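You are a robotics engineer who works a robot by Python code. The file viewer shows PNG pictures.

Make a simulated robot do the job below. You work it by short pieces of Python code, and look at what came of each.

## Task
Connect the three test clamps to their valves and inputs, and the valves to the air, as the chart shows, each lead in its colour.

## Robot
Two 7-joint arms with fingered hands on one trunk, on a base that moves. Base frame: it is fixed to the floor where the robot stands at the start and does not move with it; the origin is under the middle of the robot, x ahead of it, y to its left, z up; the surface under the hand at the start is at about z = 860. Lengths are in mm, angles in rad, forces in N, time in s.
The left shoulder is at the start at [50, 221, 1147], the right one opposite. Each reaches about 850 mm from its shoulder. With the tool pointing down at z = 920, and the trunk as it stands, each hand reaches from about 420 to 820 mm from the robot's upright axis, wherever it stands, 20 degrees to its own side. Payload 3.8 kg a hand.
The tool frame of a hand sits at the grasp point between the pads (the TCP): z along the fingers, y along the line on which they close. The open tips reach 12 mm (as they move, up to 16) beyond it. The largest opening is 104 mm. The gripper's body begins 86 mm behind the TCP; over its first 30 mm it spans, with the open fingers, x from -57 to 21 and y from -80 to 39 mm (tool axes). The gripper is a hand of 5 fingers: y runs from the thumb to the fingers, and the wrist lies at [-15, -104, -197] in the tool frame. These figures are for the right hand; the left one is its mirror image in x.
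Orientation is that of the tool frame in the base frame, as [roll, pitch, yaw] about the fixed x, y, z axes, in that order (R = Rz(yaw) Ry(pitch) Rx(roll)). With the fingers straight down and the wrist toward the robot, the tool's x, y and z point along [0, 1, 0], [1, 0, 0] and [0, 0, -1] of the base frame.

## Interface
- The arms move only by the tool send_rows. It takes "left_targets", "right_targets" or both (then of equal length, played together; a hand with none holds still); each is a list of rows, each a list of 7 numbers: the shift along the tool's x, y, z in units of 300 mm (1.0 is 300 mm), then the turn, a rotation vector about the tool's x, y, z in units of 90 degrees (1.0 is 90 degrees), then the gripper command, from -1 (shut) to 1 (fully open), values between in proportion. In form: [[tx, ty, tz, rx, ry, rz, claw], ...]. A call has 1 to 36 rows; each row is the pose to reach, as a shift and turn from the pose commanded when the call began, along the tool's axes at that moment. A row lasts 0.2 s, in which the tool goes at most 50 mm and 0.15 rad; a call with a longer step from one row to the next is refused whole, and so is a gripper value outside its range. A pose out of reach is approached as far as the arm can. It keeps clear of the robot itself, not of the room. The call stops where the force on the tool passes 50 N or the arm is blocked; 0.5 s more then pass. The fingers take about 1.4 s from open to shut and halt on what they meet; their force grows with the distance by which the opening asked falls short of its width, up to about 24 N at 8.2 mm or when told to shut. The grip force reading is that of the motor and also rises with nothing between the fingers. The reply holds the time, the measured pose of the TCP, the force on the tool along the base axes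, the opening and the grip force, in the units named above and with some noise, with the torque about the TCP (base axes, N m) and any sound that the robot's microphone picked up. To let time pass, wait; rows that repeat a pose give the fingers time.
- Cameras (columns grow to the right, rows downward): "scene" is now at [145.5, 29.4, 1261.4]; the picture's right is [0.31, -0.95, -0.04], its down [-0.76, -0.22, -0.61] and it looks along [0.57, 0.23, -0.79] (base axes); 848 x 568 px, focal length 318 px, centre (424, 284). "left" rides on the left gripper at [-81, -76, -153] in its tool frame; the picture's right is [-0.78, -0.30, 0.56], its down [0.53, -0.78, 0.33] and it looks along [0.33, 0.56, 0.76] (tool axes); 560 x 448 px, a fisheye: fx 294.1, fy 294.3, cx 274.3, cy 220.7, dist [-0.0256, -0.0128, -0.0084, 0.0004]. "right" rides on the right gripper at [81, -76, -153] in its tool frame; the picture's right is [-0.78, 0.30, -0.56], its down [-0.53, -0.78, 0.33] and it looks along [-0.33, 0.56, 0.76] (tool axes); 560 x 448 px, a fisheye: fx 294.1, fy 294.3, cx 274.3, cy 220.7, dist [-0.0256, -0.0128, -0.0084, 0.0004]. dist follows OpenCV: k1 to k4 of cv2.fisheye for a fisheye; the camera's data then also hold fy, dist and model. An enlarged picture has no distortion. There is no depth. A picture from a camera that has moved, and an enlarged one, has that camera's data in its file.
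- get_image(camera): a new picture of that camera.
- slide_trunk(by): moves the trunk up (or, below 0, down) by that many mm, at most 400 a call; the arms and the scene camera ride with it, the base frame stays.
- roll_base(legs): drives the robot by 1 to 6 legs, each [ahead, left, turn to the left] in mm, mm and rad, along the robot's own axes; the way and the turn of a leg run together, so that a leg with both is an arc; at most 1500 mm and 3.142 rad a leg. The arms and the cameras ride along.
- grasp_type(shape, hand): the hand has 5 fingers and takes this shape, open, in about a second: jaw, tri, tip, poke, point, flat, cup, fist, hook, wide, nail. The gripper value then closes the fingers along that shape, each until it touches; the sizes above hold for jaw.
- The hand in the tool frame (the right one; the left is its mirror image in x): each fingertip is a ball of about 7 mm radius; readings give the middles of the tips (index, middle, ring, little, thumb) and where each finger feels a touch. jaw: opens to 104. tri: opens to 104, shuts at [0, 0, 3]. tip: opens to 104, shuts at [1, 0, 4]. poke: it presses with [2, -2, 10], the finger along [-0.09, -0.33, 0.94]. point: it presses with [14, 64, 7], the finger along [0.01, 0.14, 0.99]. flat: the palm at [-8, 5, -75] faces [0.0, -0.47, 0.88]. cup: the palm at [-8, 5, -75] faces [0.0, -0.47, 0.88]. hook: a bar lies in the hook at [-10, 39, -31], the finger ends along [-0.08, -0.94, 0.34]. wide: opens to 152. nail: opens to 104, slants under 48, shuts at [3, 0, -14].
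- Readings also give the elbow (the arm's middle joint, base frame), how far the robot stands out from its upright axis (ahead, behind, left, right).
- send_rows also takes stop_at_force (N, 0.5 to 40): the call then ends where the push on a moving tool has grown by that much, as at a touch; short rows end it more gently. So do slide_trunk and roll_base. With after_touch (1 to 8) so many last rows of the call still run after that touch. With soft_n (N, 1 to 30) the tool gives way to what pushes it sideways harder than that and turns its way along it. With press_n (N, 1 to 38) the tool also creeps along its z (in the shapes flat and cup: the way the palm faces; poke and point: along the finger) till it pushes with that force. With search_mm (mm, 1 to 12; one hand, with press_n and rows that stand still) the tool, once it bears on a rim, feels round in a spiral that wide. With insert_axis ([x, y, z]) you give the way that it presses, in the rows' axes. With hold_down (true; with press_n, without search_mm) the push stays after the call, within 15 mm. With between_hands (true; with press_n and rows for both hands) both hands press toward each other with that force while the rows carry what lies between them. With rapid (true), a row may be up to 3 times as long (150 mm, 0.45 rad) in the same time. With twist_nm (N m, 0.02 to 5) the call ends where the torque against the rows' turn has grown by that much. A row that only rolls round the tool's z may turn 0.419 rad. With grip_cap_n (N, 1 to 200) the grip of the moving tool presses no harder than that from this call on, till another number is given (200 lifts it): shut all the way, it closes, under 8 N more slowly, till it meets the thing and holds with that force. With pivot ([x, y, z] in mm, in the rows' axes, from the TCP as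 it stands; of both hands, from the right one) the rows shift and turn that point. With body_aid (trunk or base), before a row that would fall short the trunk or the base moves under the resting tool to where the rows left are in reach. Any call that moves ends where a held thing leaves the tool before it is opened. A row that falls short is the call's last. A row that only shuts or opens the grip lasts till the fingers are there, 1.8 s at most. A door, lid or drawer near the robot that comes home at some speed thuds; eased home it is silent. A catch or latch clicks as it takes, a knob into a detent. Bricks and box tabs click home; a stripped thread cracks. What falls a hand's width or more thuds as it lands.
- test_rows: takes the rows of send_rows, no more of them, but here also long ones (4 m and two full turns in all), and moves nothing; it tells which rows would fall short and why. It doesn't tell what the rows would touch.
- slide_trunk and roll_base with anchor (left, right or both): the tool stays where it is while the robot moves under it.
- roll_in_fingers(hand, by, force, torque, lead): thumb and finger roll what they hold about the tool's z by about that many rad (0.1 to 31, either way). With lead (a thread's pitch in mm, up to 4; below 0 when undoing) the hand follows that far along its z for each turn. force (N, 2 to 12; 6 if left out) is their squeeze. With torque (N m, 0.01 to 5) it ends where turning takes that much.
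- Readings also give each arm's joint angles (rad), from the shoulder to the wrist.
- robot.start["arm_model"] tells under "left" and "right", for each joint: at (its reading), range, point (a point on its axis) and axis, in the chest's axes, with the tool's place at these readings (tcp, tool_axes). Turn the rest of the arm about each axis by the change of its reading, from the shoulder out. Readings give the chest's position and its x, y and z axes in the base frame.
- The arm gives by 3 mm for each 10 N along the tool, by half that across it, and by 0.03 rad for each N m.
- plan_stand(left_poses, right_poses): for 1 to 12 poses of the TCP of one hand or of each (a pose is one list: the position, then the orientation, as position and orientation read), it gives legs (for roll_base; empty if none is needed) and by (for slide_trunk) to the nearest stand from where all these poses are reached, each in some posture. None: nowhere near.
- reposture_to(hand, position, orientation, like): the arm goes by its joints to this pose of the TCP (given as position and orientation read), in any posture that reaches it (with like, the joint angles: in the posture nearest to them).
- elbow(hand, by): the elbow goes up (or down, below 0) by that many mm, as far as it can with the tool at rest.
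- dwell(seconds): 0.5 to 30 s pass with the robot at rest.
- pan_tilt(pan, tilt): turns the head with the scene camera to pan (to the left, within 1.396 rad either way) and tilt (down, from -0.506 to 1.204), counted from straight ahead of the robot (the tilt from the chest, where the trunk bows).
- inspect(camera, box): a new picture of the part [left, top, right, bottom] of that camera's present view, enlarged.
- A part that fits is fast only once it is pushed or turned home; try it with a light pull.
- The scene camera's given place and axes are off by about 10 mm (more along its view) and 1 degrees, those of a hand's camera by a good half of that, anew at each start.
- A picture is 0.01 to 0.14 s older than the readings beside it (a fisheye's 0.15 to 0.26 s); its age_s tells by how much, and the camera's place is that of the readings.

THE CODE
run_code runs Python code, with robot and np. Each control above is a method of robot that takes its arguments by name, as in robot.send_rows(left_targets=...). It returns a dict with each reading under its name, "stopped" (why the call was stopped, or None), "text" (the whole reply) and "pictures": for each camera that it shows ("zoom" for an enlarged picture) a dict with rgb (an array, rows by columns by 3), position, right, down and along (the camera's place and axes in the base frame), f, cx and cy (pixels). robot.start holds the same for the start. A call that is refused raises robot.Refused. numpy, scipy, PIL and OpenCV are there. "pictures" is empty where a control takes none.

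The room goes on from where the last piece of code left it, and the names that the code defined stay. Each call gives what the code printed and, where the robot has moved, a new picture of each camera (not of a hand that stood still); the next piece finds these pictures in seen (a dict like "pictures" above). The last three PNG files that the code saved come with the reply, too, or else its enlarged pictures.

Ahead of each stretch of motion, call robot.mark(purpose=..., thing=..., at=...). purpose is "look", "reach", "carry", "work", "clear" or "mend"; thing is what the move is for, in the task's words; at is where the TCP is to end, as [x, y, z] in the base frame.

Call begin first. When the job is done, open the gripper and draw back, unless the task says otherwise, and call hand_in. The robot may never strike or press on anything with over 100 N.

Request:
begin()

```text
The code runs in /workdir/runs/start0.
time: 0.0
left_position: [456.0, 232.3, 1138.0]
left_orientation: [3.141, -0.001, 1.571]
left_ft_force: [-0.1, -0.4, -0.9]
left_ft_torque: [-0.02, -0.01, -0.01]
left_width: 103.8
left_grip_force: 0.0
left_shape: jaw
left_fingertips: [[-6.2, 58.5, 2.6], [11.0, 59.5, 3.3], [27.7, 59.5, -0.2], [43.5, 56.9, -19.6], [0.2, -58.4, 2.1]]
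left_joint angles: [1.293, 0.887, -0.435, 2.121, 1.127, -2.005, 0.771]
left_elbow: [238.3, 438.3, 1093.5]
right_position: [584.4, -81.7, 1086.8]
right_orientation: [3.142, 0.0, 1.572]
right_ft_force: [0.1, 0.0, 0.5]
right_ft_torque: [0.0, 0.01, 0.0]
right_width: 103.4
right_grip_force: 0.0
right_shape: jaw
right_fingertips: [[5.7, 58.5, 2.5], [-11.3, 59.3, 3.4], [-28.5, 58.4, 0.1], [-42.5, 56.7, -18.7], [0.3, -59.7, 2.2]]
right_joint angles: [1.747, 0.565, -1.222, 1.639, 1.066, -1.593, 0.976]
right_elbow: [311.1, -351.1, 1168.2]
trunk travel left (down, up): [-225.0, 231.0]
robot x, y, heading: [-1.4, -4.1, -0.004]
stands out: [660.0, 316.0, 520.0, 429.0]
chest position: [10.9, 0.1, 1152.7]
chest axes: [[0.99, 0.0, -0.1411], [0.0, 1.0, 0.0], [0.1411, 0.0, 0.99]]
head pan, tilt: [0.323, 0.778]
at 0 s; pictures: scene, right, left
```

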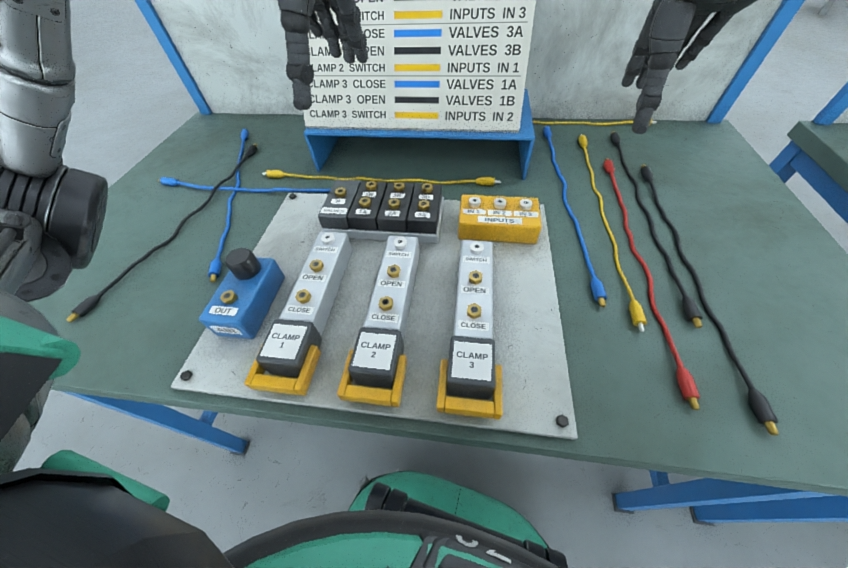

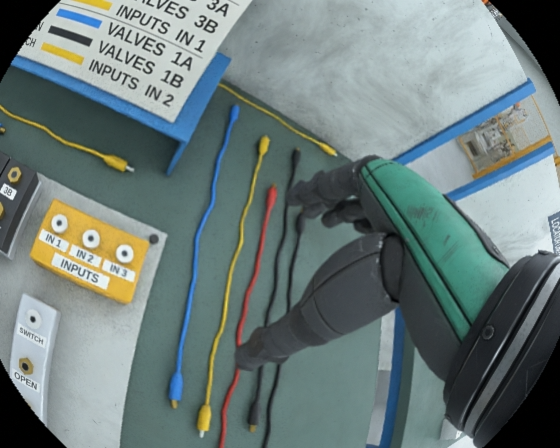

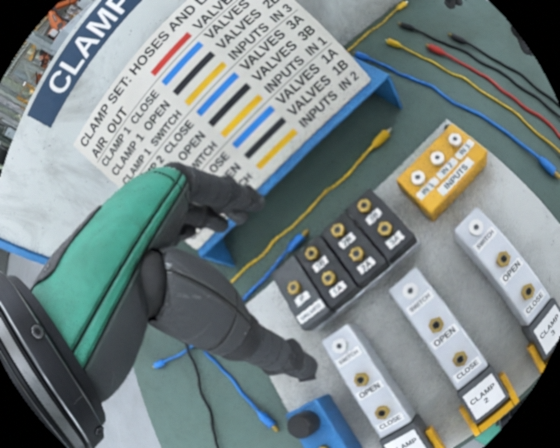

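```python
print(robot.start.keys())
for k,v in robot.start.items():
    if k not in('pictures','text'): print(k,v)
for c,p in robot.start['pictures'].items():
    print(c,{k:v for k,v in p.items() if k!='rgb'})
r=robot.inspect(camera='left',box=[60,0,380,250])
r=robot.inspect(camera='scene',box=[290,0,560,150])
r=robot.inspect(camera='scene',box=[170,160,580,440])
print(r['text'])
print({k:v for k,v in r['pictures']['zoom'].items() if k!='rgb'}, r['pictures']['zoom']['rgb'].shape)
```

```text
dict_keys(['stopped', 'text', 'time', 'left_position', 'left_orientation', 'left_ft_force', 'left_ft_torque', 'left_width', 'left_grip_force', 'left_shape', 'left_fingertips', 'left_joint angles', 'left_elbow', 'right_position', 'right_orientation', 'right_ft_force', 'right_ft_torque', 'right_width', 'right_grip_force', 'right_shape', 'right_fingertips', 'right_joint angles', 'right_elbow', 'trunk travel left (down, up)', 'robot x, y, heading', 'stands out', 'chest position', 'chest axes', 'head pan, tilt', 'pictures', 'arm_model'])
stopped None
time 0.0
left_position [456.0, 232.3, 1138.0]
left_orientation [3.141, -0.001, 1.571]
left_ft_force [-0.1, -0.4, -0.9]
left_ft_torque [-0.02, -0.01, -0.01]
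left_width 103.8
left_grip_force 0.0
left_shape jaw
left_fingertips [[-6.2, 58.5, 2.6], [11.0, 59.5, 3.3], [27.7, 59.5, -0.2], [43.5, 56.9, -19.6], [0.2, -58.4, 2.1]]
left_joint angles [1.293, 0.887, -0.435, 2.121, 1.127, -2.005, 0.771]
left_elbow [238.3, 438.3, 1093.5]
right_position [584.4, -81.7, 1086.8]
right_orientation [3.142, 0.0, 1.572]
right_ft_force [0.1, 0.0, 0.5]
right_ft_torque [0.0, 0.01, 0.0]
right_width 103.4
right_grip_force 0.0
right_shape jaw
right_fingertips [[5.7, 58.5, 2.5], [-11.3, 59.3, 3.4], [-28.5, 58.4, 0.1], [-42.5, 56.7, -18.7], [0.3, -59.7, 2.2]]
right_joint angles [1.747, 0.565, -1.222, 1.639, 1.066, -1.593, 0.976]
right_elbow [311.1, -351.1, 1168.2]
trunk travel left (down, up) [-225.0, 231.0]
robot x, y, heading [-1.4, -4.1, -0.004]
stands out [660.0, 316.0, 520.0, 429.0]
chest position [10.9, 0.1, 1152.7]
chest axes [[0.99, 0.0, -0.1411], [0.0, 1.0, 0.0], [0.1411, 0.0, 0.99]]
head pan, tilt [0.323, 0.778]
arm_model {'left': {'at': [1.29346, 0.88698, -0.43389, 2.1211, 1.12661, -2.00556, 0.77074], 'range': [[-1.15192, 2.96706], [-0.40143, 2.56563], [-2.56563, 2.56563], [0.03491, 2.51327], [-2.86234, 2.86234], [-2.00713, 2.00713], [-3.00197, 3.00197]], 'point': [[39.6, 152.0, 0.2], [39.6, 221.0, 0.2], [92.9, 289.0, -14.9], [233.7, 439.6, -27.0], [274.6, 388.7, 60.3], [310.5, 247.8, 229.4], [349.5, 247.8, 190.6]], 'axis': [[0.0, -1.0, 0.0], [0.2735, 0.0, 0.9619], [-0.6077, -0.7752, 0.1727], [0.5616, -0.5732, -0.5967], [-0.1609, 0.6318, -0.7583], [-0.4916, -0.7175, -0.4935], [-0.7085, -0.0001, 0.7058]], 'slides': [False, False, False, False, False, False, False], 'tcp': [441.7, 232.8, 48.9], 'tool_axes': [[-0.0002, 1.0, -0.0001], [0.99, 0.0002, 0.1411], [0.1411, -0.0001, -0.99]]}, 'right': {'at': [1.74673, 0.56584, -1.2226, 1.63869, 1.06552,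 -1.59401, 0.97616], 'range': [[-1.15192, 2.96706], [-0.40143, 2.56563], [-2.56563, 2.56563], [0.03491, 2.51327], [-2.86234, 2.86234], [-2.00713, 2.00713], [-3.00197, 3.00197]], 'point': [[39.6, -152.1, 0.2], [39.6, -221.2, 0.2], [112.5, -268.1, 13.2], [295.2, -354.3, 56.0], [360.4, -281.6, 104.6], [444.9, -96.9, 196.8], [483.9, -96.9, 157.9]], 'axis': [[0.0, -1.0, 0.0], [0.1753, 0.0, -0.9845], [0.831, -0.5362, 0.148], [-0.3449, -0.2881, 0.8933], [0.3789, 0.828, 0.4133], [0.5845, -0.5604, 0.5868], [0.7085, 0.0, -0.7057]], 'slides': [False, False, False, False, False, False, False], 'tcp': [576.1, -81.9, 16.2], 'tool_axes': [[0.0002, 1.0, 0.0002], [0.99, -0.0002, 0.1411], [0.1411, 0.0001, -0.99]]}}
scene {'position': array([ 145.5,   29.4, 1261.4]), 'right': array([ 0.3135, -0.9485, -0.0446]), 'down': array([-0.7598, -0.2223, -0.611 ]), 'along': array([ 0.5696,  0.2255, -0.7904]), 'f': 318.1, 'cx': 424.0, 'cy': 284.0, 'age_s': 0.073}
right {'position': array([5.0750e+02, 3.0000e-01, 1.2393e+03]), 'right': array([ 0.2956, -0.7775,  0.5551]), 'down': array([-0.7769, -0.5338, -0.334 ]), 'along': array([ 0.556 , -0.3325, -0.7618]), 'f': 294.1, 'cx': 274.3, 'cy': 220.7, 'fy': 294.3, 'dist': array([-0.0256, -0.0128, -0.0084,  0.0004]), 'model': 'fisheye', 'age_s': 0.22}
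left {'position': array([ 379.7,  151.1, 1291.4]), 'right': array([-0.297 , -0.7761, -0.5562]), 'down': array([-0.7777,  0.5347, -0.3307]), 'along': array([ 0.5541,  0.3343, -0.7624]), 'f': 294.1, 'cx': 274.3, 'cy': 220.7, 'fy': 294.3, 'dist': array([-0.0256, -0.0128, -0.0084,  0.0004]), 'model': 'fisheye', 'age_s': 0.223}
2.03 times; it has an f, cx and cy of its own
{'position': array([ 145.5,   29.4, 1261.4]), 'right': array([ 0.3135, -0.9485, -0.0446]), 'down': array([-0.7598, -0.2223, -0.611 ]), 'along': array([ 0.5696,  0.2255, -0.7904]), 'f': 645.2, 'cx': 523.4, 'cy': 251.5, 'age_s': 0.073} (568, 848, 3)
at 0 s; pictures: 002_zoom.png, 003_zoom.png, 004_zoom.png
```

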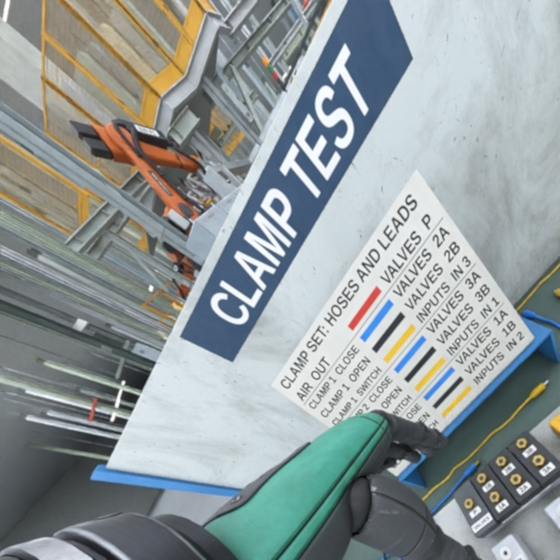

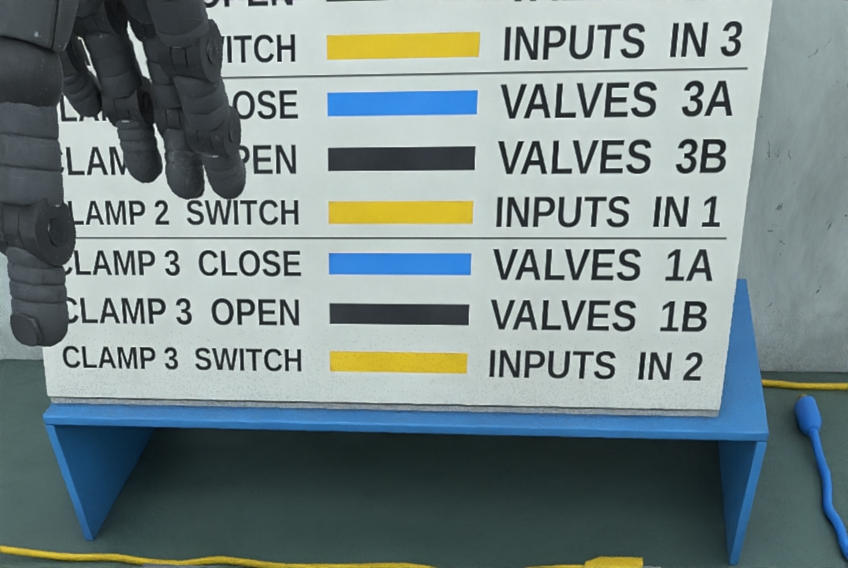

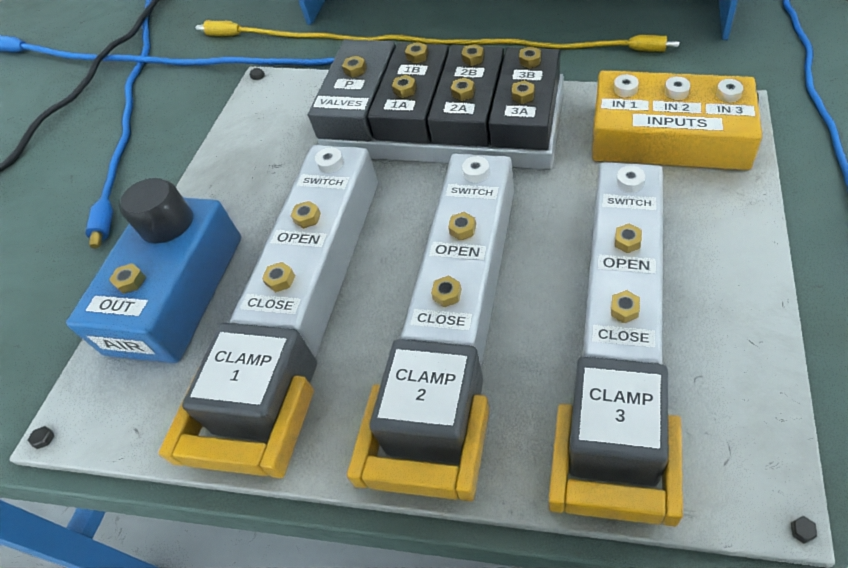

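```python
r=robot.inspect(camera='left',box=[80,0,350,200])
r=robot.inspect(camera='scene',box=[40,100,340,340])
r=robot.inspect(camera='scene',box=[500,100,830,450])
```

```text
at 0 s; pictures: 005_zoom.png, 006_zoom.png, 007_zoom.png
```

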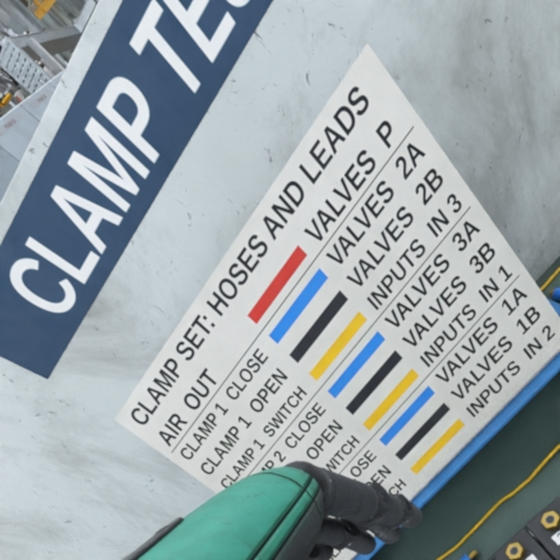

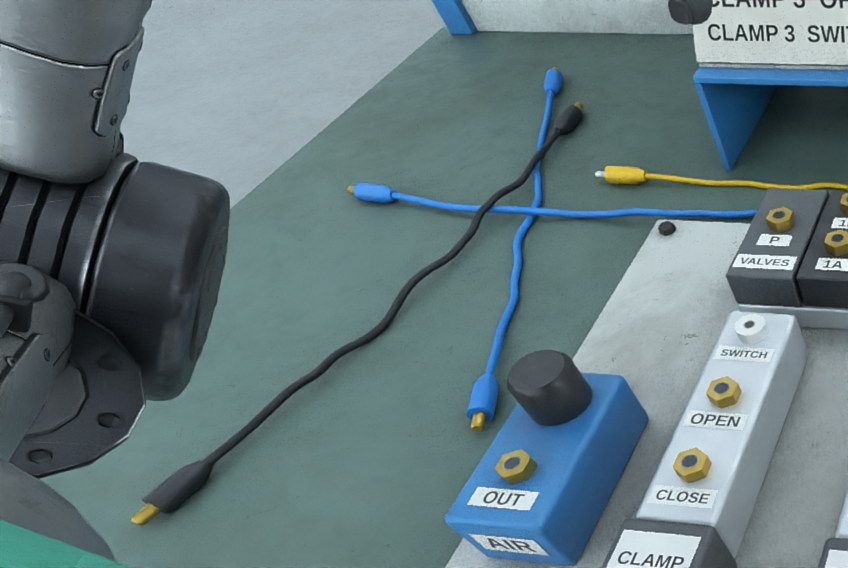

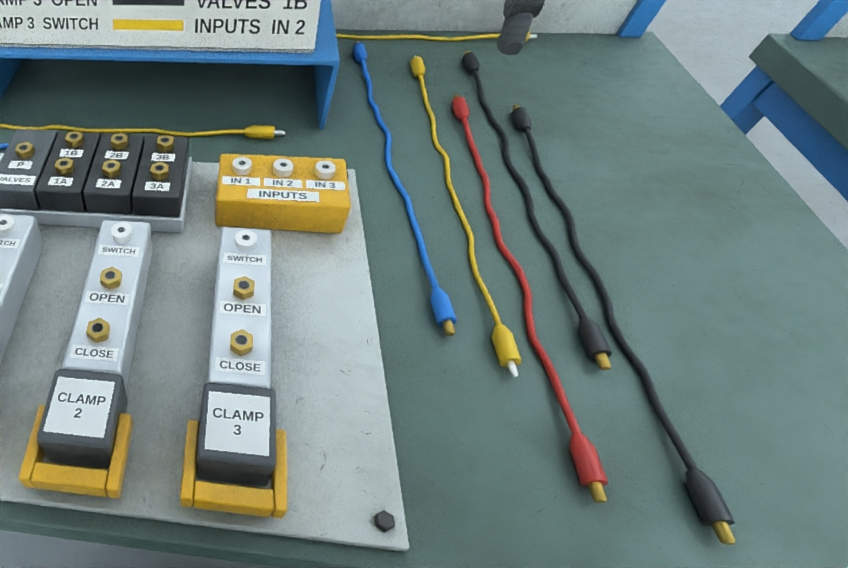

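```python
import time, os, cv2, pickle
from PIL import Image, ImageDraw
from scipy.spatial.transform import Rotation as Rot
from scipy.optimize import least_squares
print(os.getcwd())
np.set_printoptions(precision=2,suppress=True,linewidth=160)
ST=dict(robot.start)
def upd(r):
    for k,v in r.items():
        if k not in('pictures','text','stopped'): ST[k]=v
    return r
def pose(h,st=None):
    st=st or ST
    return np.array(st[h+'_position'],float), Rot.from_euler('xyz',st[h+'_orientation']).as_matrix()
PICS={}
def zoom(cam,box,name=None):
    r=robot.inspect(camera=cam,box=[int(round(b)) for b in box])
    p=dict(r['pictures']['zoom']); p['cam']=cam
    if cam!='scene': p['tool']=pose(cam)
    p['pt']=tuple(ST['head pan, tilt'])
    if name: PICS[name]=p
    return p
def camR(p): return np.array([p['right'],p['down'],p['along']],float).T
def save(p,fn,grid=0,scale=1,marks=None):
    im=Image.fromarray(np.asarray(p['rgb'] if isinstance(p,dict) else p).astype(np.uint8))
    if scale!=1: im=im.resize((int(im.width*scale),int(im.height*scale)),Image.BICUBIC)
    d=ImageDraw.Draw(im)
    if grid:
        for x in range(0,int(im.width/scale),grid):
            d.line([(x*scale,0),(x*scale,8)],fill=(255,0,0)); d.text((x*scale+2,8),str(x),fill=(255,0,0))
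        for y in range(0,int(im.height/scale),grid):
            d.line([(0,y*scale),(8,y*scale)],fill=(255,0,0)); d.text((10,y*scale),str(y),fill=(255,0,0))
    if marks:
        for k,(u,v) in marks.items():
            u=(u+.5)*scale-.5;v=(v+.5)*scale-.5
            d.line([(u-4,v),(u+4,v)],fill=(255,0,255)); d.line([(u,v-4),(u,v+4)],fill=(255,0,255)); d.text((u+6,v+2),str(k),fill=(255,0,255))
    im.save(fn)
a=zoom('scene',[310,170,450,260],'s_valve')
b=zoom('left',[270,185,420,335],'l_valve')
c=zoom('right',[0,160,160,320],'r_in')
for p in (a,b,c): print({k:v for k,v in p.items() if k not in('rgb','tool')},p['rgb'].shape)
r=robot.inspect(camera='scene',box=[200,220,520,350]); print(r.keys())
```

```text
/workdir/runs/start0
{'position': array([ 145.5,   29.4, 1261.4]), 'right': array([ 0.31, -0.95, -0.04]), 'down': array([-0.76, -0.22, -0.61]), 'along': array([ 0.57,  0.23, -0.79]), 'f': 1926.5, 'cx': 690.5, 'cy': 701.9, 'age_s': 0.073, 'cam': 'scene', 'pt': (0.323, 0.778)} (568, 848, 3)
{'position': array([ 379.7,  151.1, 1291.4]), 'right': array([-0.3 , -0.78, -0.56]), 'down': array([-0.78,  0.53, -0.33]), 'along': array([ 0.55,  0.33, -0.76]), 'f': 935.6, 'cx': 14.0, 'cy': 128.6, 'age_s': 0.223, 'cam': 'left', 'pt': (0.323, 0.778)} (560, 560, 3)
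{'position': array([ 507.5,    0.3, 1239.3]), 'right': array([ 0.3 , -0.78,  0.56]), 'down': array([-0.78, -0.53, -0.33]), 'along': array([ 0.56, -0.33, -0.76]), 'f': 458.1, 'cx': 748.7, 'cy': 221.7, 'age_s': 0.22, 'cam': 'right', 'pt': (0.323, 0.778)} (560, 560, 3)
dict_keys(['stopped', 'text', '2.65 times; it has an f, cx and cy of its own', 'pictures'])
at 0 s; pictures: 009_zoom.png, 010_zoom.png, 011_zoom.png
```

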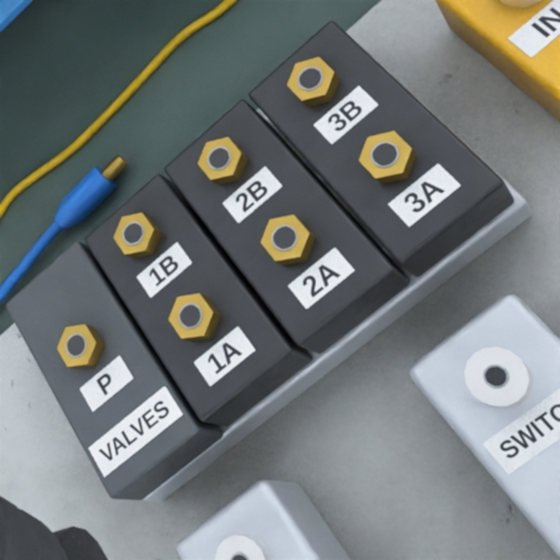

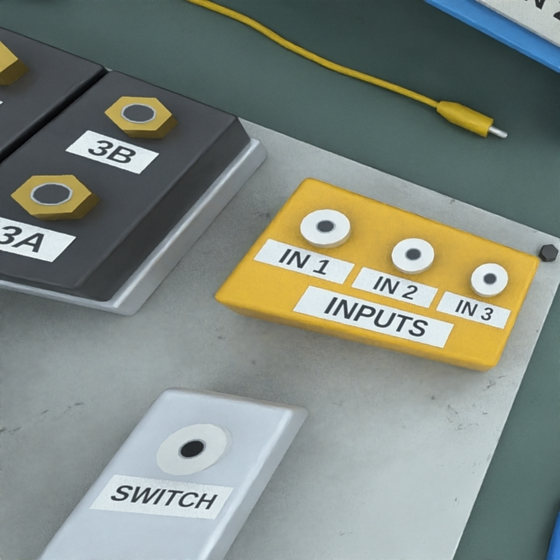

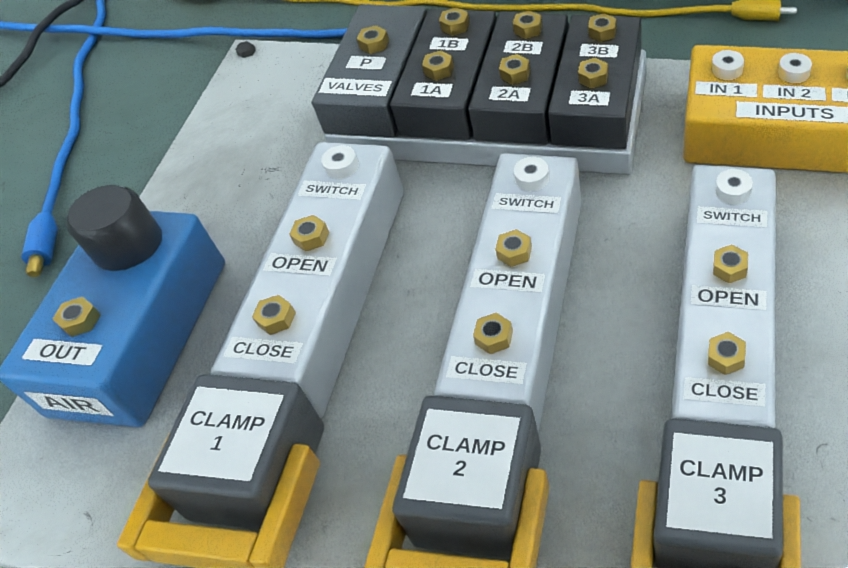

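```python
def ray_c(p,u,v):
    # unit ray in the camera's own axes
    if p.get('model')=='fisheye':
        x=(u-p['cx'])/p['f']; y=(v-p['cy'])/p['fy']; rd=np.hypot(x,y); k=p['dist']; th=rd
        for _ in range(20):
            th=rd/(1+k[0]*th**2+k[1]*th**4+k[2]*th**6+k[3]*th**8)
        s=np.sin(th)/max(rd,1e-9); return np.array([x*s,y*s,np.cos(th)])
    d=np.array([(u-p['cx'])/p['f'],(v-p['cy'])/p['f'],1.]); return d/np.linalg.norm(d)
def proj_c(p,d):
    if p.get('model')=='fisheye':
        r=np.hypot(d[0],d[1]); th=np.arctan2(r,d[2]); k=p['dist']
        rd=th*(1+k[0]*th**2+k[1]*th**4+k[2]*th**6+k[3]*th**8)
        return np.array([p['cx']+p['f']*rd*d[0]/max(r,1e-9),p['cy']+p['fy']*rd*d[1]/max(r,1e-9)])
    return np.array([p['cx']+p['f']*d[0]/d[2],p['cy']+p['f']*d[1]/d[2]])
def orth(M):
    u,s,vt=np.linalg.svd(M); return u@vt
CORR={c:np.zeros(6) for c in('scene','left','right')}   # shift (cam axes), rotvec (cam axes)
def campose(p,corr=None):
    c=CORR[p['cam']] if corr is None else corr
    R=orth(camR(p)); return np.array(p['position'])+R@c[:3], R@Rot.from_rotvec(c[3:6]).as_matrix()
def ray(p,u,v):
    o,R=campose(p); return o,R@ray_c(p,u,v)
def proj(p,X):
    o,R=campose(p); return proj_c(p,R.T@(np.array(X,float)-o))
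def onz(p,u,v,z):
    o,d=ray(p,u,v); return o+d*(z-o[2])/d[2]
def tri(rays):
    A=np.zeros((3,3));b=np.zeros(3)
    for o,d in rays:
        M=np.eye(3)-np.outer(d,d);A+=M;b+=M@o
    X=np.linalg.solve(A,b); return X,[float(np.linalg.norm(np.cross(X-o,d))) for o,d in rays]
def full(cam):
    p=dict(robot.get_image(camera=cam)['pictures'][cam]); p['cam']=cam
    if cam!='scene': p['tool']=pose(cam)
    return p
F0={c:dict(robot.start['pictures'][c],cam=c) for c in('scene','left','right')}
for c in('left','right'): F0[c]['tool']=pose(c)
px={'scene':{'OUT':(228,296),'P':(340,190),'1B':(371,184),'2B':(398,185),'3B':(427,187),'1A':(365,200),'2A':(394,201),'3A':(424,203),
 'IN1':(474,199),'IN2':(500,200),'IN3':(526,202),'S1':(327,235),'O1':(316,264),'C1':(302,295),'S2':(400,240),'O2':(393,269),'C2':(385,302),'S3':(477,245),'O3':(475,275),'C3':(474,308)},
 'left':{'P':(293,288),'1B':(311,253),'2B':(338,230),'3B':(364,205),'1A':(328,278),'2A':(356,253),'3A':(384,228),'IN1':(419,172),'IN2':(438,157),'IN3':(455,141),
 'S1':(340,345),'O1':(361,379),'C1':(382,412),'S2':(412,290),'O2':(436,325),'C2':(460,359),'S3':(478,227),'O3':(503,259),'C3':(528,292)},
 'right':{'3B':(14,174),'IN1':(59,223),'IN2':(90,238),'IN3':(124,253),'S3':(33,319),'O3':(26,366)}}
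def hole(p,u,v,rad):
    # centre of dark blob near (u,v)
    g=cv2.GaussianBlur(np.asarray(p['rgb']).astype(np.float32),(0,0),1.0)
    val=g.max(2)
    H,W=val.shape; yy,xx=np.mgrid[:H,:W]
    near=(xx-u)**2+(yy-v)**2<rad**2
    gs=cv2.GaussianBlur(val,(0,0),max(1,rad/8))
    # candidate: dark spot with brighter ring
    dog=cv2.GaussianBlur(val,(0,0),rad/2.2)-cv2.GaussianBlur(val,(0,0),rad/5)
    dog[~near]=-1e9
    y0,x0=np.unravel_index(np.argmax(dog),dog.shape)
    lo=gs[y0,x0]
    rr=np.hypot(xx-x0,yy-y0)
    hi=np.percentile(val[(rr<rad*1.0)],80)
    th=lo+0.45*(hi-lo)
    n,lab=cv2.connectedComponents((val<th).astype(np.uint8),connectivity=4)
    m=lab==lab[y0,x0]
    ys,xs=np.nonzero(m)
    return xs.mean(),ys.mean(),m
OBS=[]  # (name, picture data, u, v)
tiles=[]
for cam in px:
    for k,(u,v) in px[cam].items():
        w=(70,47) if cam=='scene' else (40,40)
        W,H=(848,568) if cam=='scene' else (560,448)
        l=min(max(u-w[0],0),W-2*w[0]); t=min(max(v-w[1],0),H-2*w[1])
        p=zoom(cam,[l,t,l+2*w[0],t+2*w[1]])
        uu,vv=proj_c(p,orth(camR(p)).T@orth(camR(F0[cam]))@ray_c(F0[cam],u,v))
        rad=36 if cam=='scene' else 36
        x,y,m=hole(p,uu,vv,rad)
        im=np.asarray(p['rgb']).copy()
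        cs,_=cv2.findContours(m.astype(np.uint8),cv2.RETR_EXTERNAL,cv2.CHAIN_APPROX_NONE); cv2.drawContours(im,cs,-1,(255,0,255),1)
        im=cv2.copyMakeBorder(im,70,70,70,70,cv2.BORDER_CONSTANT)
        t_=im[int(vv):int(vv)+140,int(uu):int(uu)+140].copy(); cv2.putText(t_,cam[0]+k,(2,12),0,.45,(255,0,0),1); tiles.append(t_)
        OBS.append((k,{a:b for a,b in p.items() if a!='rgb'},x,y))
def sheet(tiles,n,fn):
    tiles=list(tiles)
    while len(tiles)%n: tiles.append(np.zeros_like(tiles[0]))
    Image.fromarray(np.vstack([np.hstack(tiles[i:i+n]) for i in range(0,len(tiles),n)]).astype(np.uint8)).save(fn)
sheet(tiles,8,'t.png')
for k in px['scene']:
    rs=[ray(p,u,v) for n,p,u,v in OBS if n==k]
    if len(rs)>1: print(k,*tri(rs))
```

```text
P [519.14 312.71 946.06] [1.197513152239735, 1.197513152239803]
1B [603.02 288.44 847.93] [13.790682904926898, 13.790682904926756]
2B [594.47 242.66 870.47] [7.460890009956537, 7.460890009956415]
3B [591.78 196.95 893.99] [21.78325885226488, 20.478940067313975, 7.513777887465744]
1A [505.71 261.27 946.79] [1.3068045271834425, 1.3068045271835482]
2A [514.33 214.26 947.25] [1.6496030410718872, 1.6496030410718783]
3A [522.35 167.15 948.35] [1.9313986079639018, 1.9313986079640022]
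IN1 [569.91  93.12 931.25] [5.002751772963153, 5.335105948760776, 4.009812029879704]
IN2 [576.68  52.75 932.55] [5.278116625857482, 5.390807228473636, 4.11099104675666]
IN3 [583.35  12.75 933.87] [5.452478123723636, 5.437659890865685, 4.23160312604252]
S1 [419.85 283.94 940.47] [0.5395024587351475, 0.53950245873532]
O1 [367.88 273.92 940.81] [0.21703481432483343, 0.2170348143247237]
C1 [316.26 263.63 941.72] [0.19745735621280627, 0.1974573562128568]
S2 [439.18 175.72 942.25] [1.3357327348161905, 1.3357327348161492]
O2 [387.37 165.84 942.71] [1.0238967706984479, 1.0238967706983289]
C2 [335.8  156.01 943.38] [0.6431060448381848, 0.6431060448382115]
S3 [466.89  67.4  932.99] [4.286255509905866, 6.204014306232581, 4.625883342284228]
O3 [413.75  57.73 933.34] [3.947323047206488, 6.496238873564063, 4.9370884913063815]
C3 [355.3  49.3 945.5] [1.805318331435717, 1.8053183314356418]
at 0 s; pictures: t.png
```

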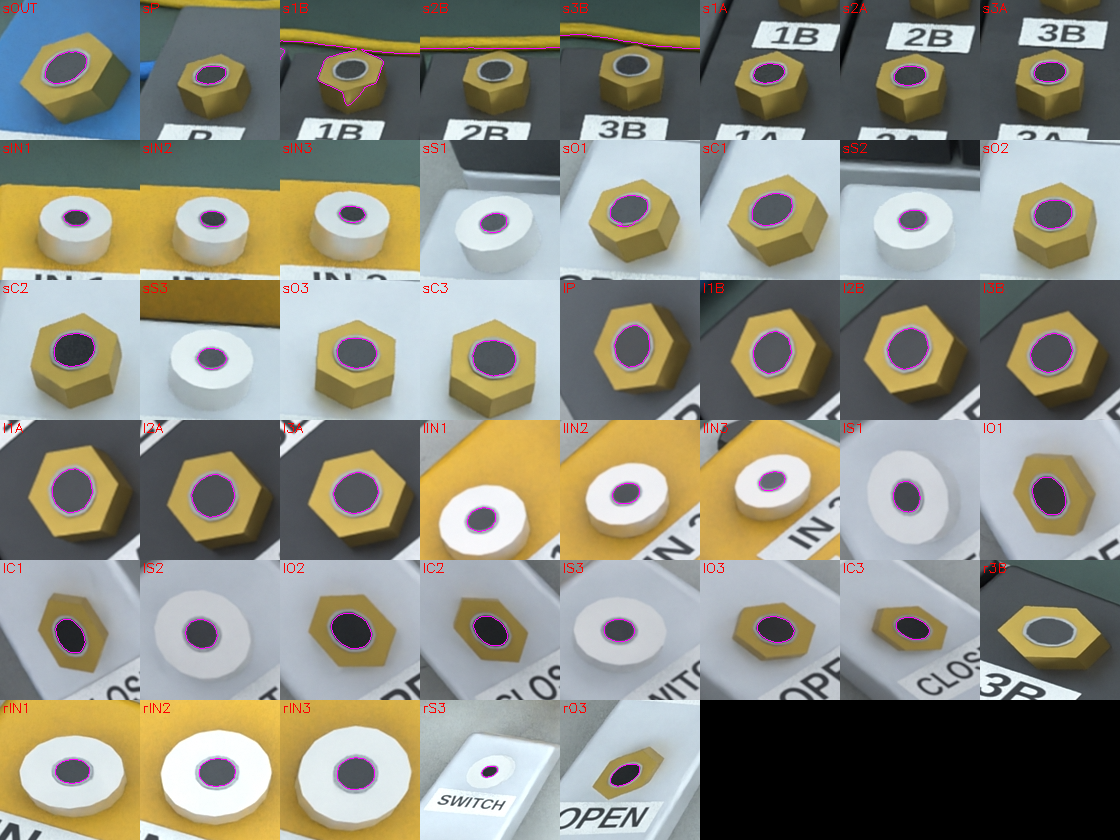

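```python
def hole(p,u,v,rad,amin=60,amax=None):
    g=cv2.GaussianBlur(np.asarray(p['rgb']).astype(np.float32),(0,0),0.9)
    val=g.max(2); H,W=val.shape
    R=int(rad*2.2); x0=max(int(u)-R,0);y0=max(int(v)-R,0)
    sub=val[y0:int(v)+R,x0:int(u)+R]
    if sub.size<100: return None
    gm=np.hypot(cv2.Sobel(sub,cv2.CV_32F,1,0),cv2.Sobel(sub,cv2.CV_32F,0,1))
    best=None
    for th in range(40,200,5):
        n,lab,stt,cen=cv2.connectedComponentsWithStats((sub<th).astype(np.uint8),connectivity=4)
        for i in range(1,n):
            x,y,w,h,a=stt[i]
            if a<amin or a>(amax or rad*rad*3) or x==0 or y==0 or x+w>=sub.shape[1] or y+h>=sub.shape[0]: continue
            if np.hypot(cen[i][0]+x0-u,cen[i][1]+y0-v)>rad: continue
            m=(lab==i); ys,xs=np.nonzero(m); C=np.cov(np.vstack([xs,ys])); ev=np.linalg.eigvalsh(C)
            fill=a/(4*np.pi*np.sqrt(max(np.prod(ev),1e-6)))
            if fill<0.975 or ev[0]/ev[1]<0.12: continue
            rgb=g[y0:y0+sub.shape[0],x0:x0+sub.shape[1]][m].mean(0)
            if rgb.max()-rgb.min()>28: continue
            edge=m&~cv2.erode(m.astype(np.uint8),np.ones((3,3))).astype(bool)
            sc=gm[edge].mean()
            if best is None or sc>best[0]: best=(sc,cen[i][0]+x0,cen[i][1]+y0,m,ev)
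    if best is None: return None
    M=np.zeros((H,W),bool); M[y0:y0+sub.shape[0],x0:x0+sub.shape[1]]=best[3]
    return best[1],best[2],M,2*np.sqrt(best[4])
def tile(im,u,v,txt,m=None,s=70):
    im=np.asarray(im).astype(np.uint8).copy()
    if m is not None:
        cs,_=cv2.findContours(m.astype(np.uint8),cv2.RETR_EXTERNAL,cv2.CHAIN_APPROX_NONE); cv2.drawContours(im,cs,-1,(255,0,255),1)
    im=cv2.copyMakeBorder(im,s,s,s,s,cv2.BORDER_CONSTANT)
    u=int(np.clip(u,0,im.shape[1]-2*s));v=int(np.clip(v,0,im.shape[0]-2*s))
    t_=im[v:v+2*s,u:u+2*s].copy(); cv2.putText(t_,txt,(2,12),0,.45,(255,0,0),1); return t_
OBS=[];tiles=[];VIEW=0;SZ={}
for cam in px:
    for k,(u,v) in px[cam].items():
        w=(70,47) if cam=='scene' else (40,40)
        W,H=(848,568) if cam=='scene' else (560,448)
        l=min(max(u-w[0],0),W-2*w[0]); t=min(max(v-w[1],0),H-2*w[1])
        p=zoom(cam,[l,t,l+2*w[0],t+2*w[1]])
        uu,vv=proj_c(p,ray_c(F0[cam],u,v))
        h=hole(p,uu,vv,36)
        tiles.append(tile(p['rgb'],uu,vv,cam[0]+k,h[2] if h else None))
        if h: OBS.append((k,dict({a:b for a,b in p.items() if a!='rgb'},view=(cam,0)),h[0],h[1])); SZ[cam,k]=(h[3],p['f'])
sheet(tiles,8,'t.png')
NAMES=list(px['scene'])
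GROUP={k:('V' if k in('P','1A','2A','3A','1B','2B','3B') else 'I' if k[:2]=='IN' else 'OUT' if k=='OUT' else 'S' if k[0]=='S' else 'C') for k in NAMES}
SOCK={}
for k in NAMES:
    n,p,u,v=[o for o in OBS if o[0]==k][0]; SOCK[k]=onz(p,u,v,935)
def bundle(verbose=True):
    cams=['scene','left','right']; views=sorted({p['view'] for n,p,u,v in OBS}); gs=['V','I','S','C']
    names=[k for k in SOCK]
    x0=np.concatenate([np.concatenate([CORR[c] for c in cams]),np.concatenate([SOCK[k] for k in names]),np.zeros(6*len(views))])
    idx={k:i for i,k in enumerate(names)}
    pre=[(idx[n],cams.index(p['cam']),views.index(p['view']),np.array(p['position']),orth(camR(p)),ray_c(p,u,v)) for n,p,u,v in OBS]
    I=np.array([a[0] for a in pre]);Cc=np.array([a[1] for a in pre]);V=np.array([a[2] for a in pre]);P=np.array([a[3] for a in pre]);Rr=np.array([a[4] for a in pre]);D=np.array([a[5] for a in pre])
    def f(x,raw=False):
        c=x[:18].reshape(3,6); X=x[18:18+3*len(names)].reshape(-1,3); vw=x[18+3*len(names):].reshape(-1,6)
        cc=c[Cc]+vw[V]
        o=P+np.einsum('nij,nj->ni',Rr,cc[:,:3]); d=np.einsum('nij,nj->ni',Rr,Rot.from_rotvec(cc[:,3:]).apply(D))
        e=X[I]-o; L=np.linalg.norm(e,axis=1,keepdims=True); res=np.cross(e/L,d)
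        if raw: return res*L
        out=[(res/0.0006).ravel(),c[0,:3]/[6,6,10],c[0,3:]/0.012,c[1:,:3].ravel()/4,c[1:,3:].ravel()/0.007,vw[:,:3].ravel()/0.3,vw[:,3:].ravel()/0.001]
        for g in gs:
            z=np.array([X[idx[k],2] for k in names if GROUP.get(k)==g]); out.append((z-z.mean())/0.1)
        out.append([(X[idx['OUT'],2]-935)/30])
        return np.concatenate(out)
    s=least_squares(f,x0,loss='soft_l1',f_scale=2,x_scale='jac')
    for i,c in enumerate(cams): CORR[c]=s.x[6*i:6*i+6]
    for k in names: SOCK[k]=s.x[18+3*idx[k]:21+3*idx[k]]
    e=np.linalg.norm(f(s.x,True),axis=1)
    if verbose:
        for c in cams: print(c,CORR[c][:3],np.degrees(CORR[c][3:]))
        for k in names: print(k,SOCK[k],e[I==idx[k]])
    return s,e
s,e=bundle()
for (cam,k),(ax,f) in SZ.items():
    if cam=='scene':
        p=F0['scene'];o,R=campose(p); print(k,2*ax/f*((SOCK[k]-o)@R[:,2]),end='; ')
```

```text
scene [ 0.42  1.15 -7.91] [-0.35  0.27  0.37]
left [-1.1  -1.71  4.94] [-0.   -0.25  0.18]
right [ 0.55  2.34 -2.59] [ 0.09 -0.16 -0.27]
OUT [287.43 363.8  935.  ] [0.]
P [527.82 318.5  936.73] [0.09 0.03]
1B [559.02 274.21 936.73] [0.13 0.04]
2B [567.9  225.78 936.72] [0.35 0.11]
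3B [576.96 177.33 936.73] [0.08 0.01 0.02]
1A [514.34 266.01 936.73] [0.08 0.03]
2A [523.34 217.63 936.72] [0.08 0.03]
3A [532.16 169.11 936.73] [0.08 0.04]
IN1 [570.48  92.85 928.71] [0.02 0.03 0.03]
IN2 [577.99  52.05 928.71] [0.06 0.05 0.02]
IN3 [585.44  11.34 928.71] [0.06 0.07 0.04]
S1 [426.06 290.07 930.07] [0.08 0.03]
O1 [372.7  280.34 929.97] [0.06 0.03]
C1 [319.33 270.49 929.96] [0.08 0.06]
S2 [446.46 178.6  930.09] [0.11 0.05]
O2 [393.04 168.79 929.97] [0.03 0.02]
C2 [339.64 159.04 929.96] [0.05 0.04]
S3 [466.92  66.9  930.08] [0.1  0.07 0.06]
O3 [413.47  57.11 929.97] [0.06 0.05 0.01]
C3 [360.01  47.41 929.96] [0.01 0.01]
OUT [6.27 9.96]; P [5.1  8.89]; 1B [5.19 8.87]; 2B [6.87 9.15]; 3B [5.42 8.88]; 1A [5.57 8.89]; 2A [5.64 8.85]; 3A [5.59 8.88]; IN1 [4.5  7.12]; IN2 [4.4  7.01]; IN3 [4.26 6.94]; S1 [5.43 7.68]; O1 [6.48 9.27]; C1 [6.87 9.61]; S2 [4.76 6.89]; O2 [6.84 9.05]; C2 [7.32 9.16]; S3 [5.75 7.61]; O3 [6.97 9.11]; C3 [7.53 9.23];
at 0 s; pictures: t.png
```

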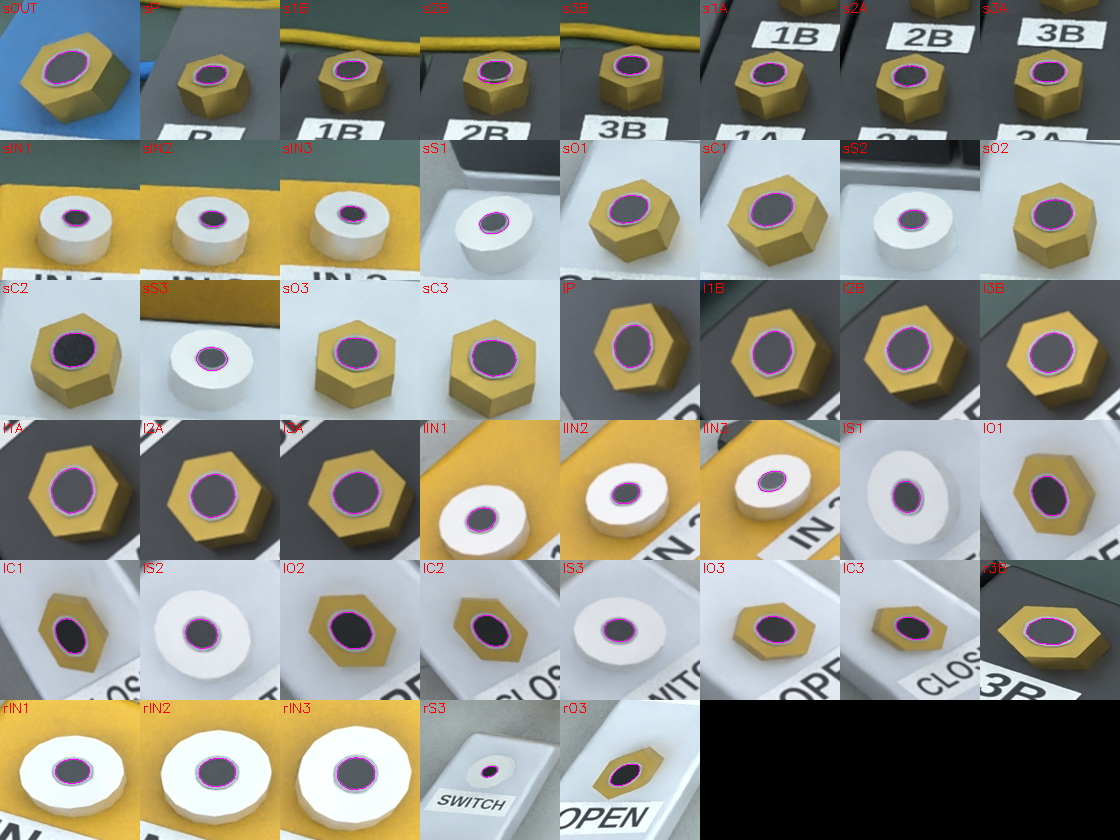

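```python
a=zoom('scene',[660,350,800,445],'a'); save(a,'a.png',grid=50)
b=zoom('scene',[570,265,710,360],'b'); save(b,'b.png',grid=50)
c=zoom('right',[160,360,280,448],'c'); save(c,'c.png',grid=50)
```

```text
at 0 s; pictures: a.png, b.png, c.png
```

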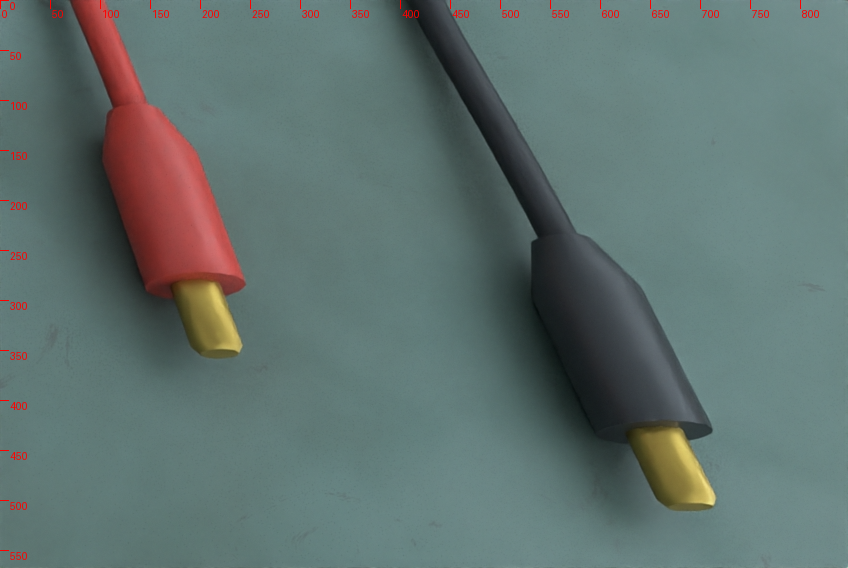

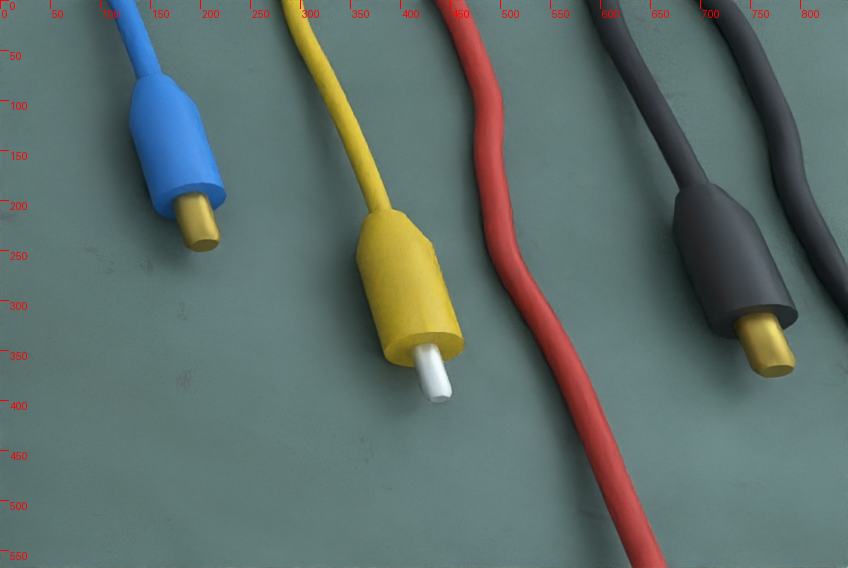

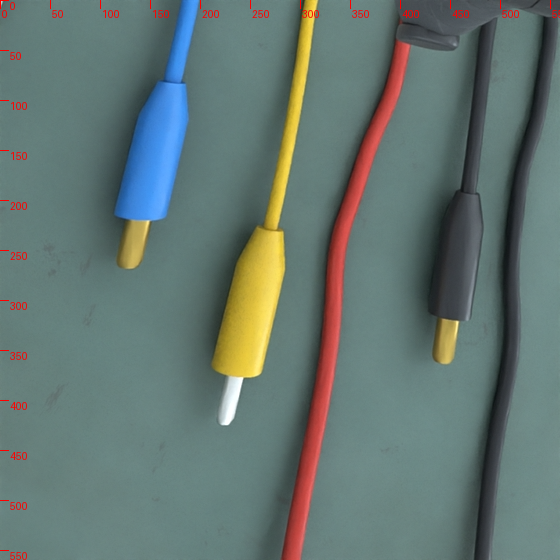

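```python
A,B,C=PICS['a'],PICS['b'],PICS['c']
pts={'blue tip':((202,245),(127,267)),'blue face':((190,200),(141,219)),'blue rear':((148,77),(175,83)),
'yel tip':((440,399),(225,424)),'yel face':((425,349),(236,376)),'yel rear':((382,213),(272,229)),
'blk tip':((776,371),(443,362)),'blk face':((754,321),(450,319)),'blk rear':((695,187),(470,192))}
for k,(b,c) in pts.items(): print(k,*tri([ray(B,*b),ray(C,*c)]))
print('dia', np.linalg.norm(onz(C,115,216,869)-onz(C,166,218,869)),np.linalg.norm(onz(C,212,372,869)-onz(C,262,374,869)), 'pin',np.linalg.norm(onz(C,121,243,869)-onz(C,144,246,869)),np.linalg.norm(onz(C,222,397,869)-onz(C,238,399,869)))
def projN(p,X):
    o,R=campose(p); d=(X-o)@R
    if p.get('model')=='fisheye':
        r=np.hypot(d[...,0],d[...,1])+1e-9; th=np.arctan2(r,d[...,2]); k=p['dist']
        rd=th*(1+k[0]*th**2+k[1]*th**4+k[2]*th**6+k[3]*th**8)
        u=p['cx']+p['f']*rd*d[...,0]/r; v=p['cy']+p['fy']*rd*d[...,1]/r; bad=th>1.3
    else:
        u=p['cx']+p['f']*d[...,0]/d[...,2]; v=p['cy']+p['f']*d[...,1]/d[...,2]; bad=d[...,2]<1
    u=np.where(bad,-99,u); v=np.where(bad,-99,v)
    return u.astype(np.float32),v.astype(np.float32)
def plan(ps,z,xr,yr,s,fn,grid=50,marks=None):
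    if isinstance(ps,dict): ps=[ps]
    xs=np.arange(xr[1],xr[0],-1/s); ys=np.arange(yr[1],yr[0],-1/s)
    X=np.stack(list(np.meshgrid(xs,ys,indexing='ij'))+[np.full((len(xs),len(ys)),float(z))],-1)
    out=np.zeros(X.shape,np.uint8)
    for p in ps:
        u,v=projN(p,X); rgb=np.asarray(p['rgb']).astype(np.uint8); H,W=rgb.shape[:2]
        im=cv2.remap(rgb,u,v,cv2.INTER_CUBIC); m=(u>=1)&(u<W-2)&(v>=1)&(v<H-2); out[m]=im[m]
    raw=out.copy()
    im=Image.fromarray(out); d=ImageDraw.Draw(im,'RGBA')
    if grid:
        for x in range(int(np.ceil(xr[0]/grid))*grid,int(xr[1])+1,grid):
            r=(xr[1]-x)*s; d.line([(0,r),(im.width,r)],fill=(255,255,255,50)); d.text((2,r),str(x),fill=(255,255,0))
        for y in range(int(np.ceil(yr[0]/grid))*grid,int(yr[1])+1,grid):
            c=(yr[1]-y)*s; d.line([(c,0),(c,im.height)],fill=(255,255,255,50)); d.text((c+1,2),str(y),fill=(255,255,0))
    if marks:
        for k,q in marks.items():
            r=(xr[1]-q[0])*s;c=(yr[1]-q[1])*s; d.ellipse([c-2,r-2,c+2,r+2],fill=(255,0,255)); d.text((c+4,r),str(k),fill=(255,0,255))
    if fn: im.save(fn)
    return raw
def mosaic():
    return [full('scene')]+[zoom('scene',[l,t,l+283,t+189]) for l in(0,190,380,565) for t in(60,200,340)]
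M0=mosaic()
plan(M0,868,(100,950),(-400,800),1.2,'p.png',marks=SOCK);
```

```text
blue tip [ 449.3  -122.19  878.63] [0.262364027229691, 0.2623640272296115]
blue face [ 461.17 -119.44  879.76] [0.4668691762312928, 0.4668691762313155]
blue rear [ 496.52 -110.02  881.16] [1.069346104566233, 1.0693461045661803]
yel tip [ 421.08 -171.42  878.29] [0.2746040825769933, 0.2746040825770243]
yel face [ 432.44 -168.41  880.12] [0.3032970114805801, 0.3032970114806987]
yel rear [ 468.92 -161.77  880.53] [0.4932262932259736, 0.49322629322594164]
blk tip [ 449.11 -241.57  878.32] [0.2103048354243675, 0.21030483542446163]
blk face [ 460.79 -238.44  879.79] [0.37112463984063393, 0.3711246398404234]
blk rear [ 497.   -231.52  880.32] [0.438055155601259, 0.4380551556013733]
dia 16.19976734262371 16.946401538644427 pin 7.420279815163756 5.49281019234317
at 0 s; pictures: p.png
```

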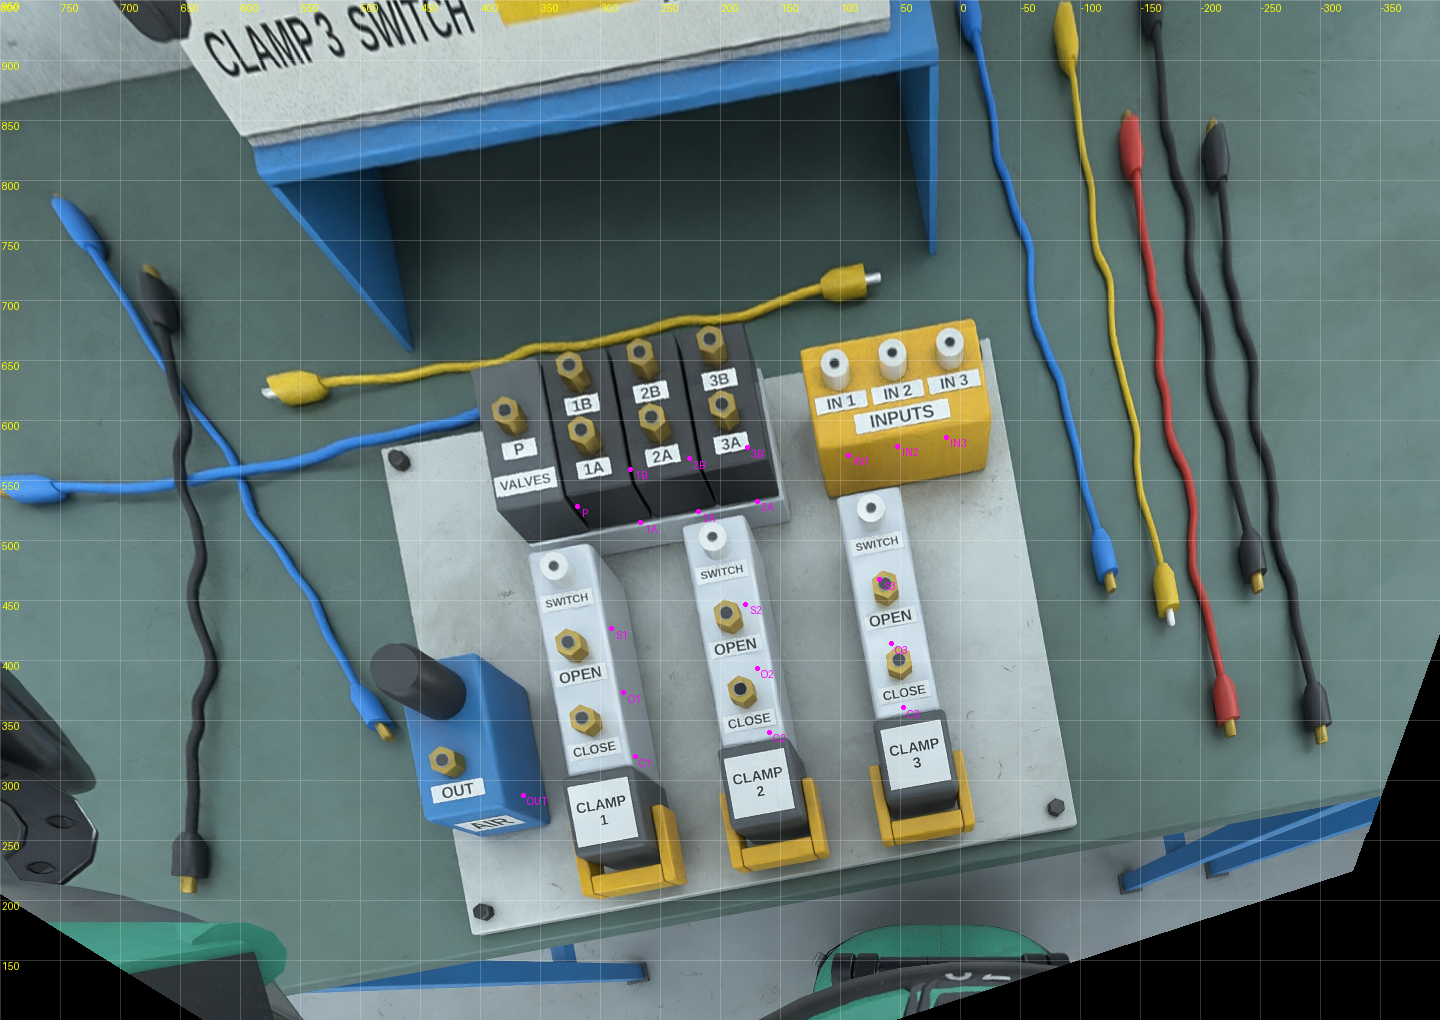

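```python
a=zoom('scene',[520,85,680,192],'a'); save(a,'a.png',grid=50)
c=zoom('right',[200,60,370,230],'c'); save(c,'c.png',grid=50)
d=zoom('left',[330,0,470,100],'d'); save(d,'d.png',grid=50)
```

```text
at 0 s; pictures: a.png, c.png, d.png
```

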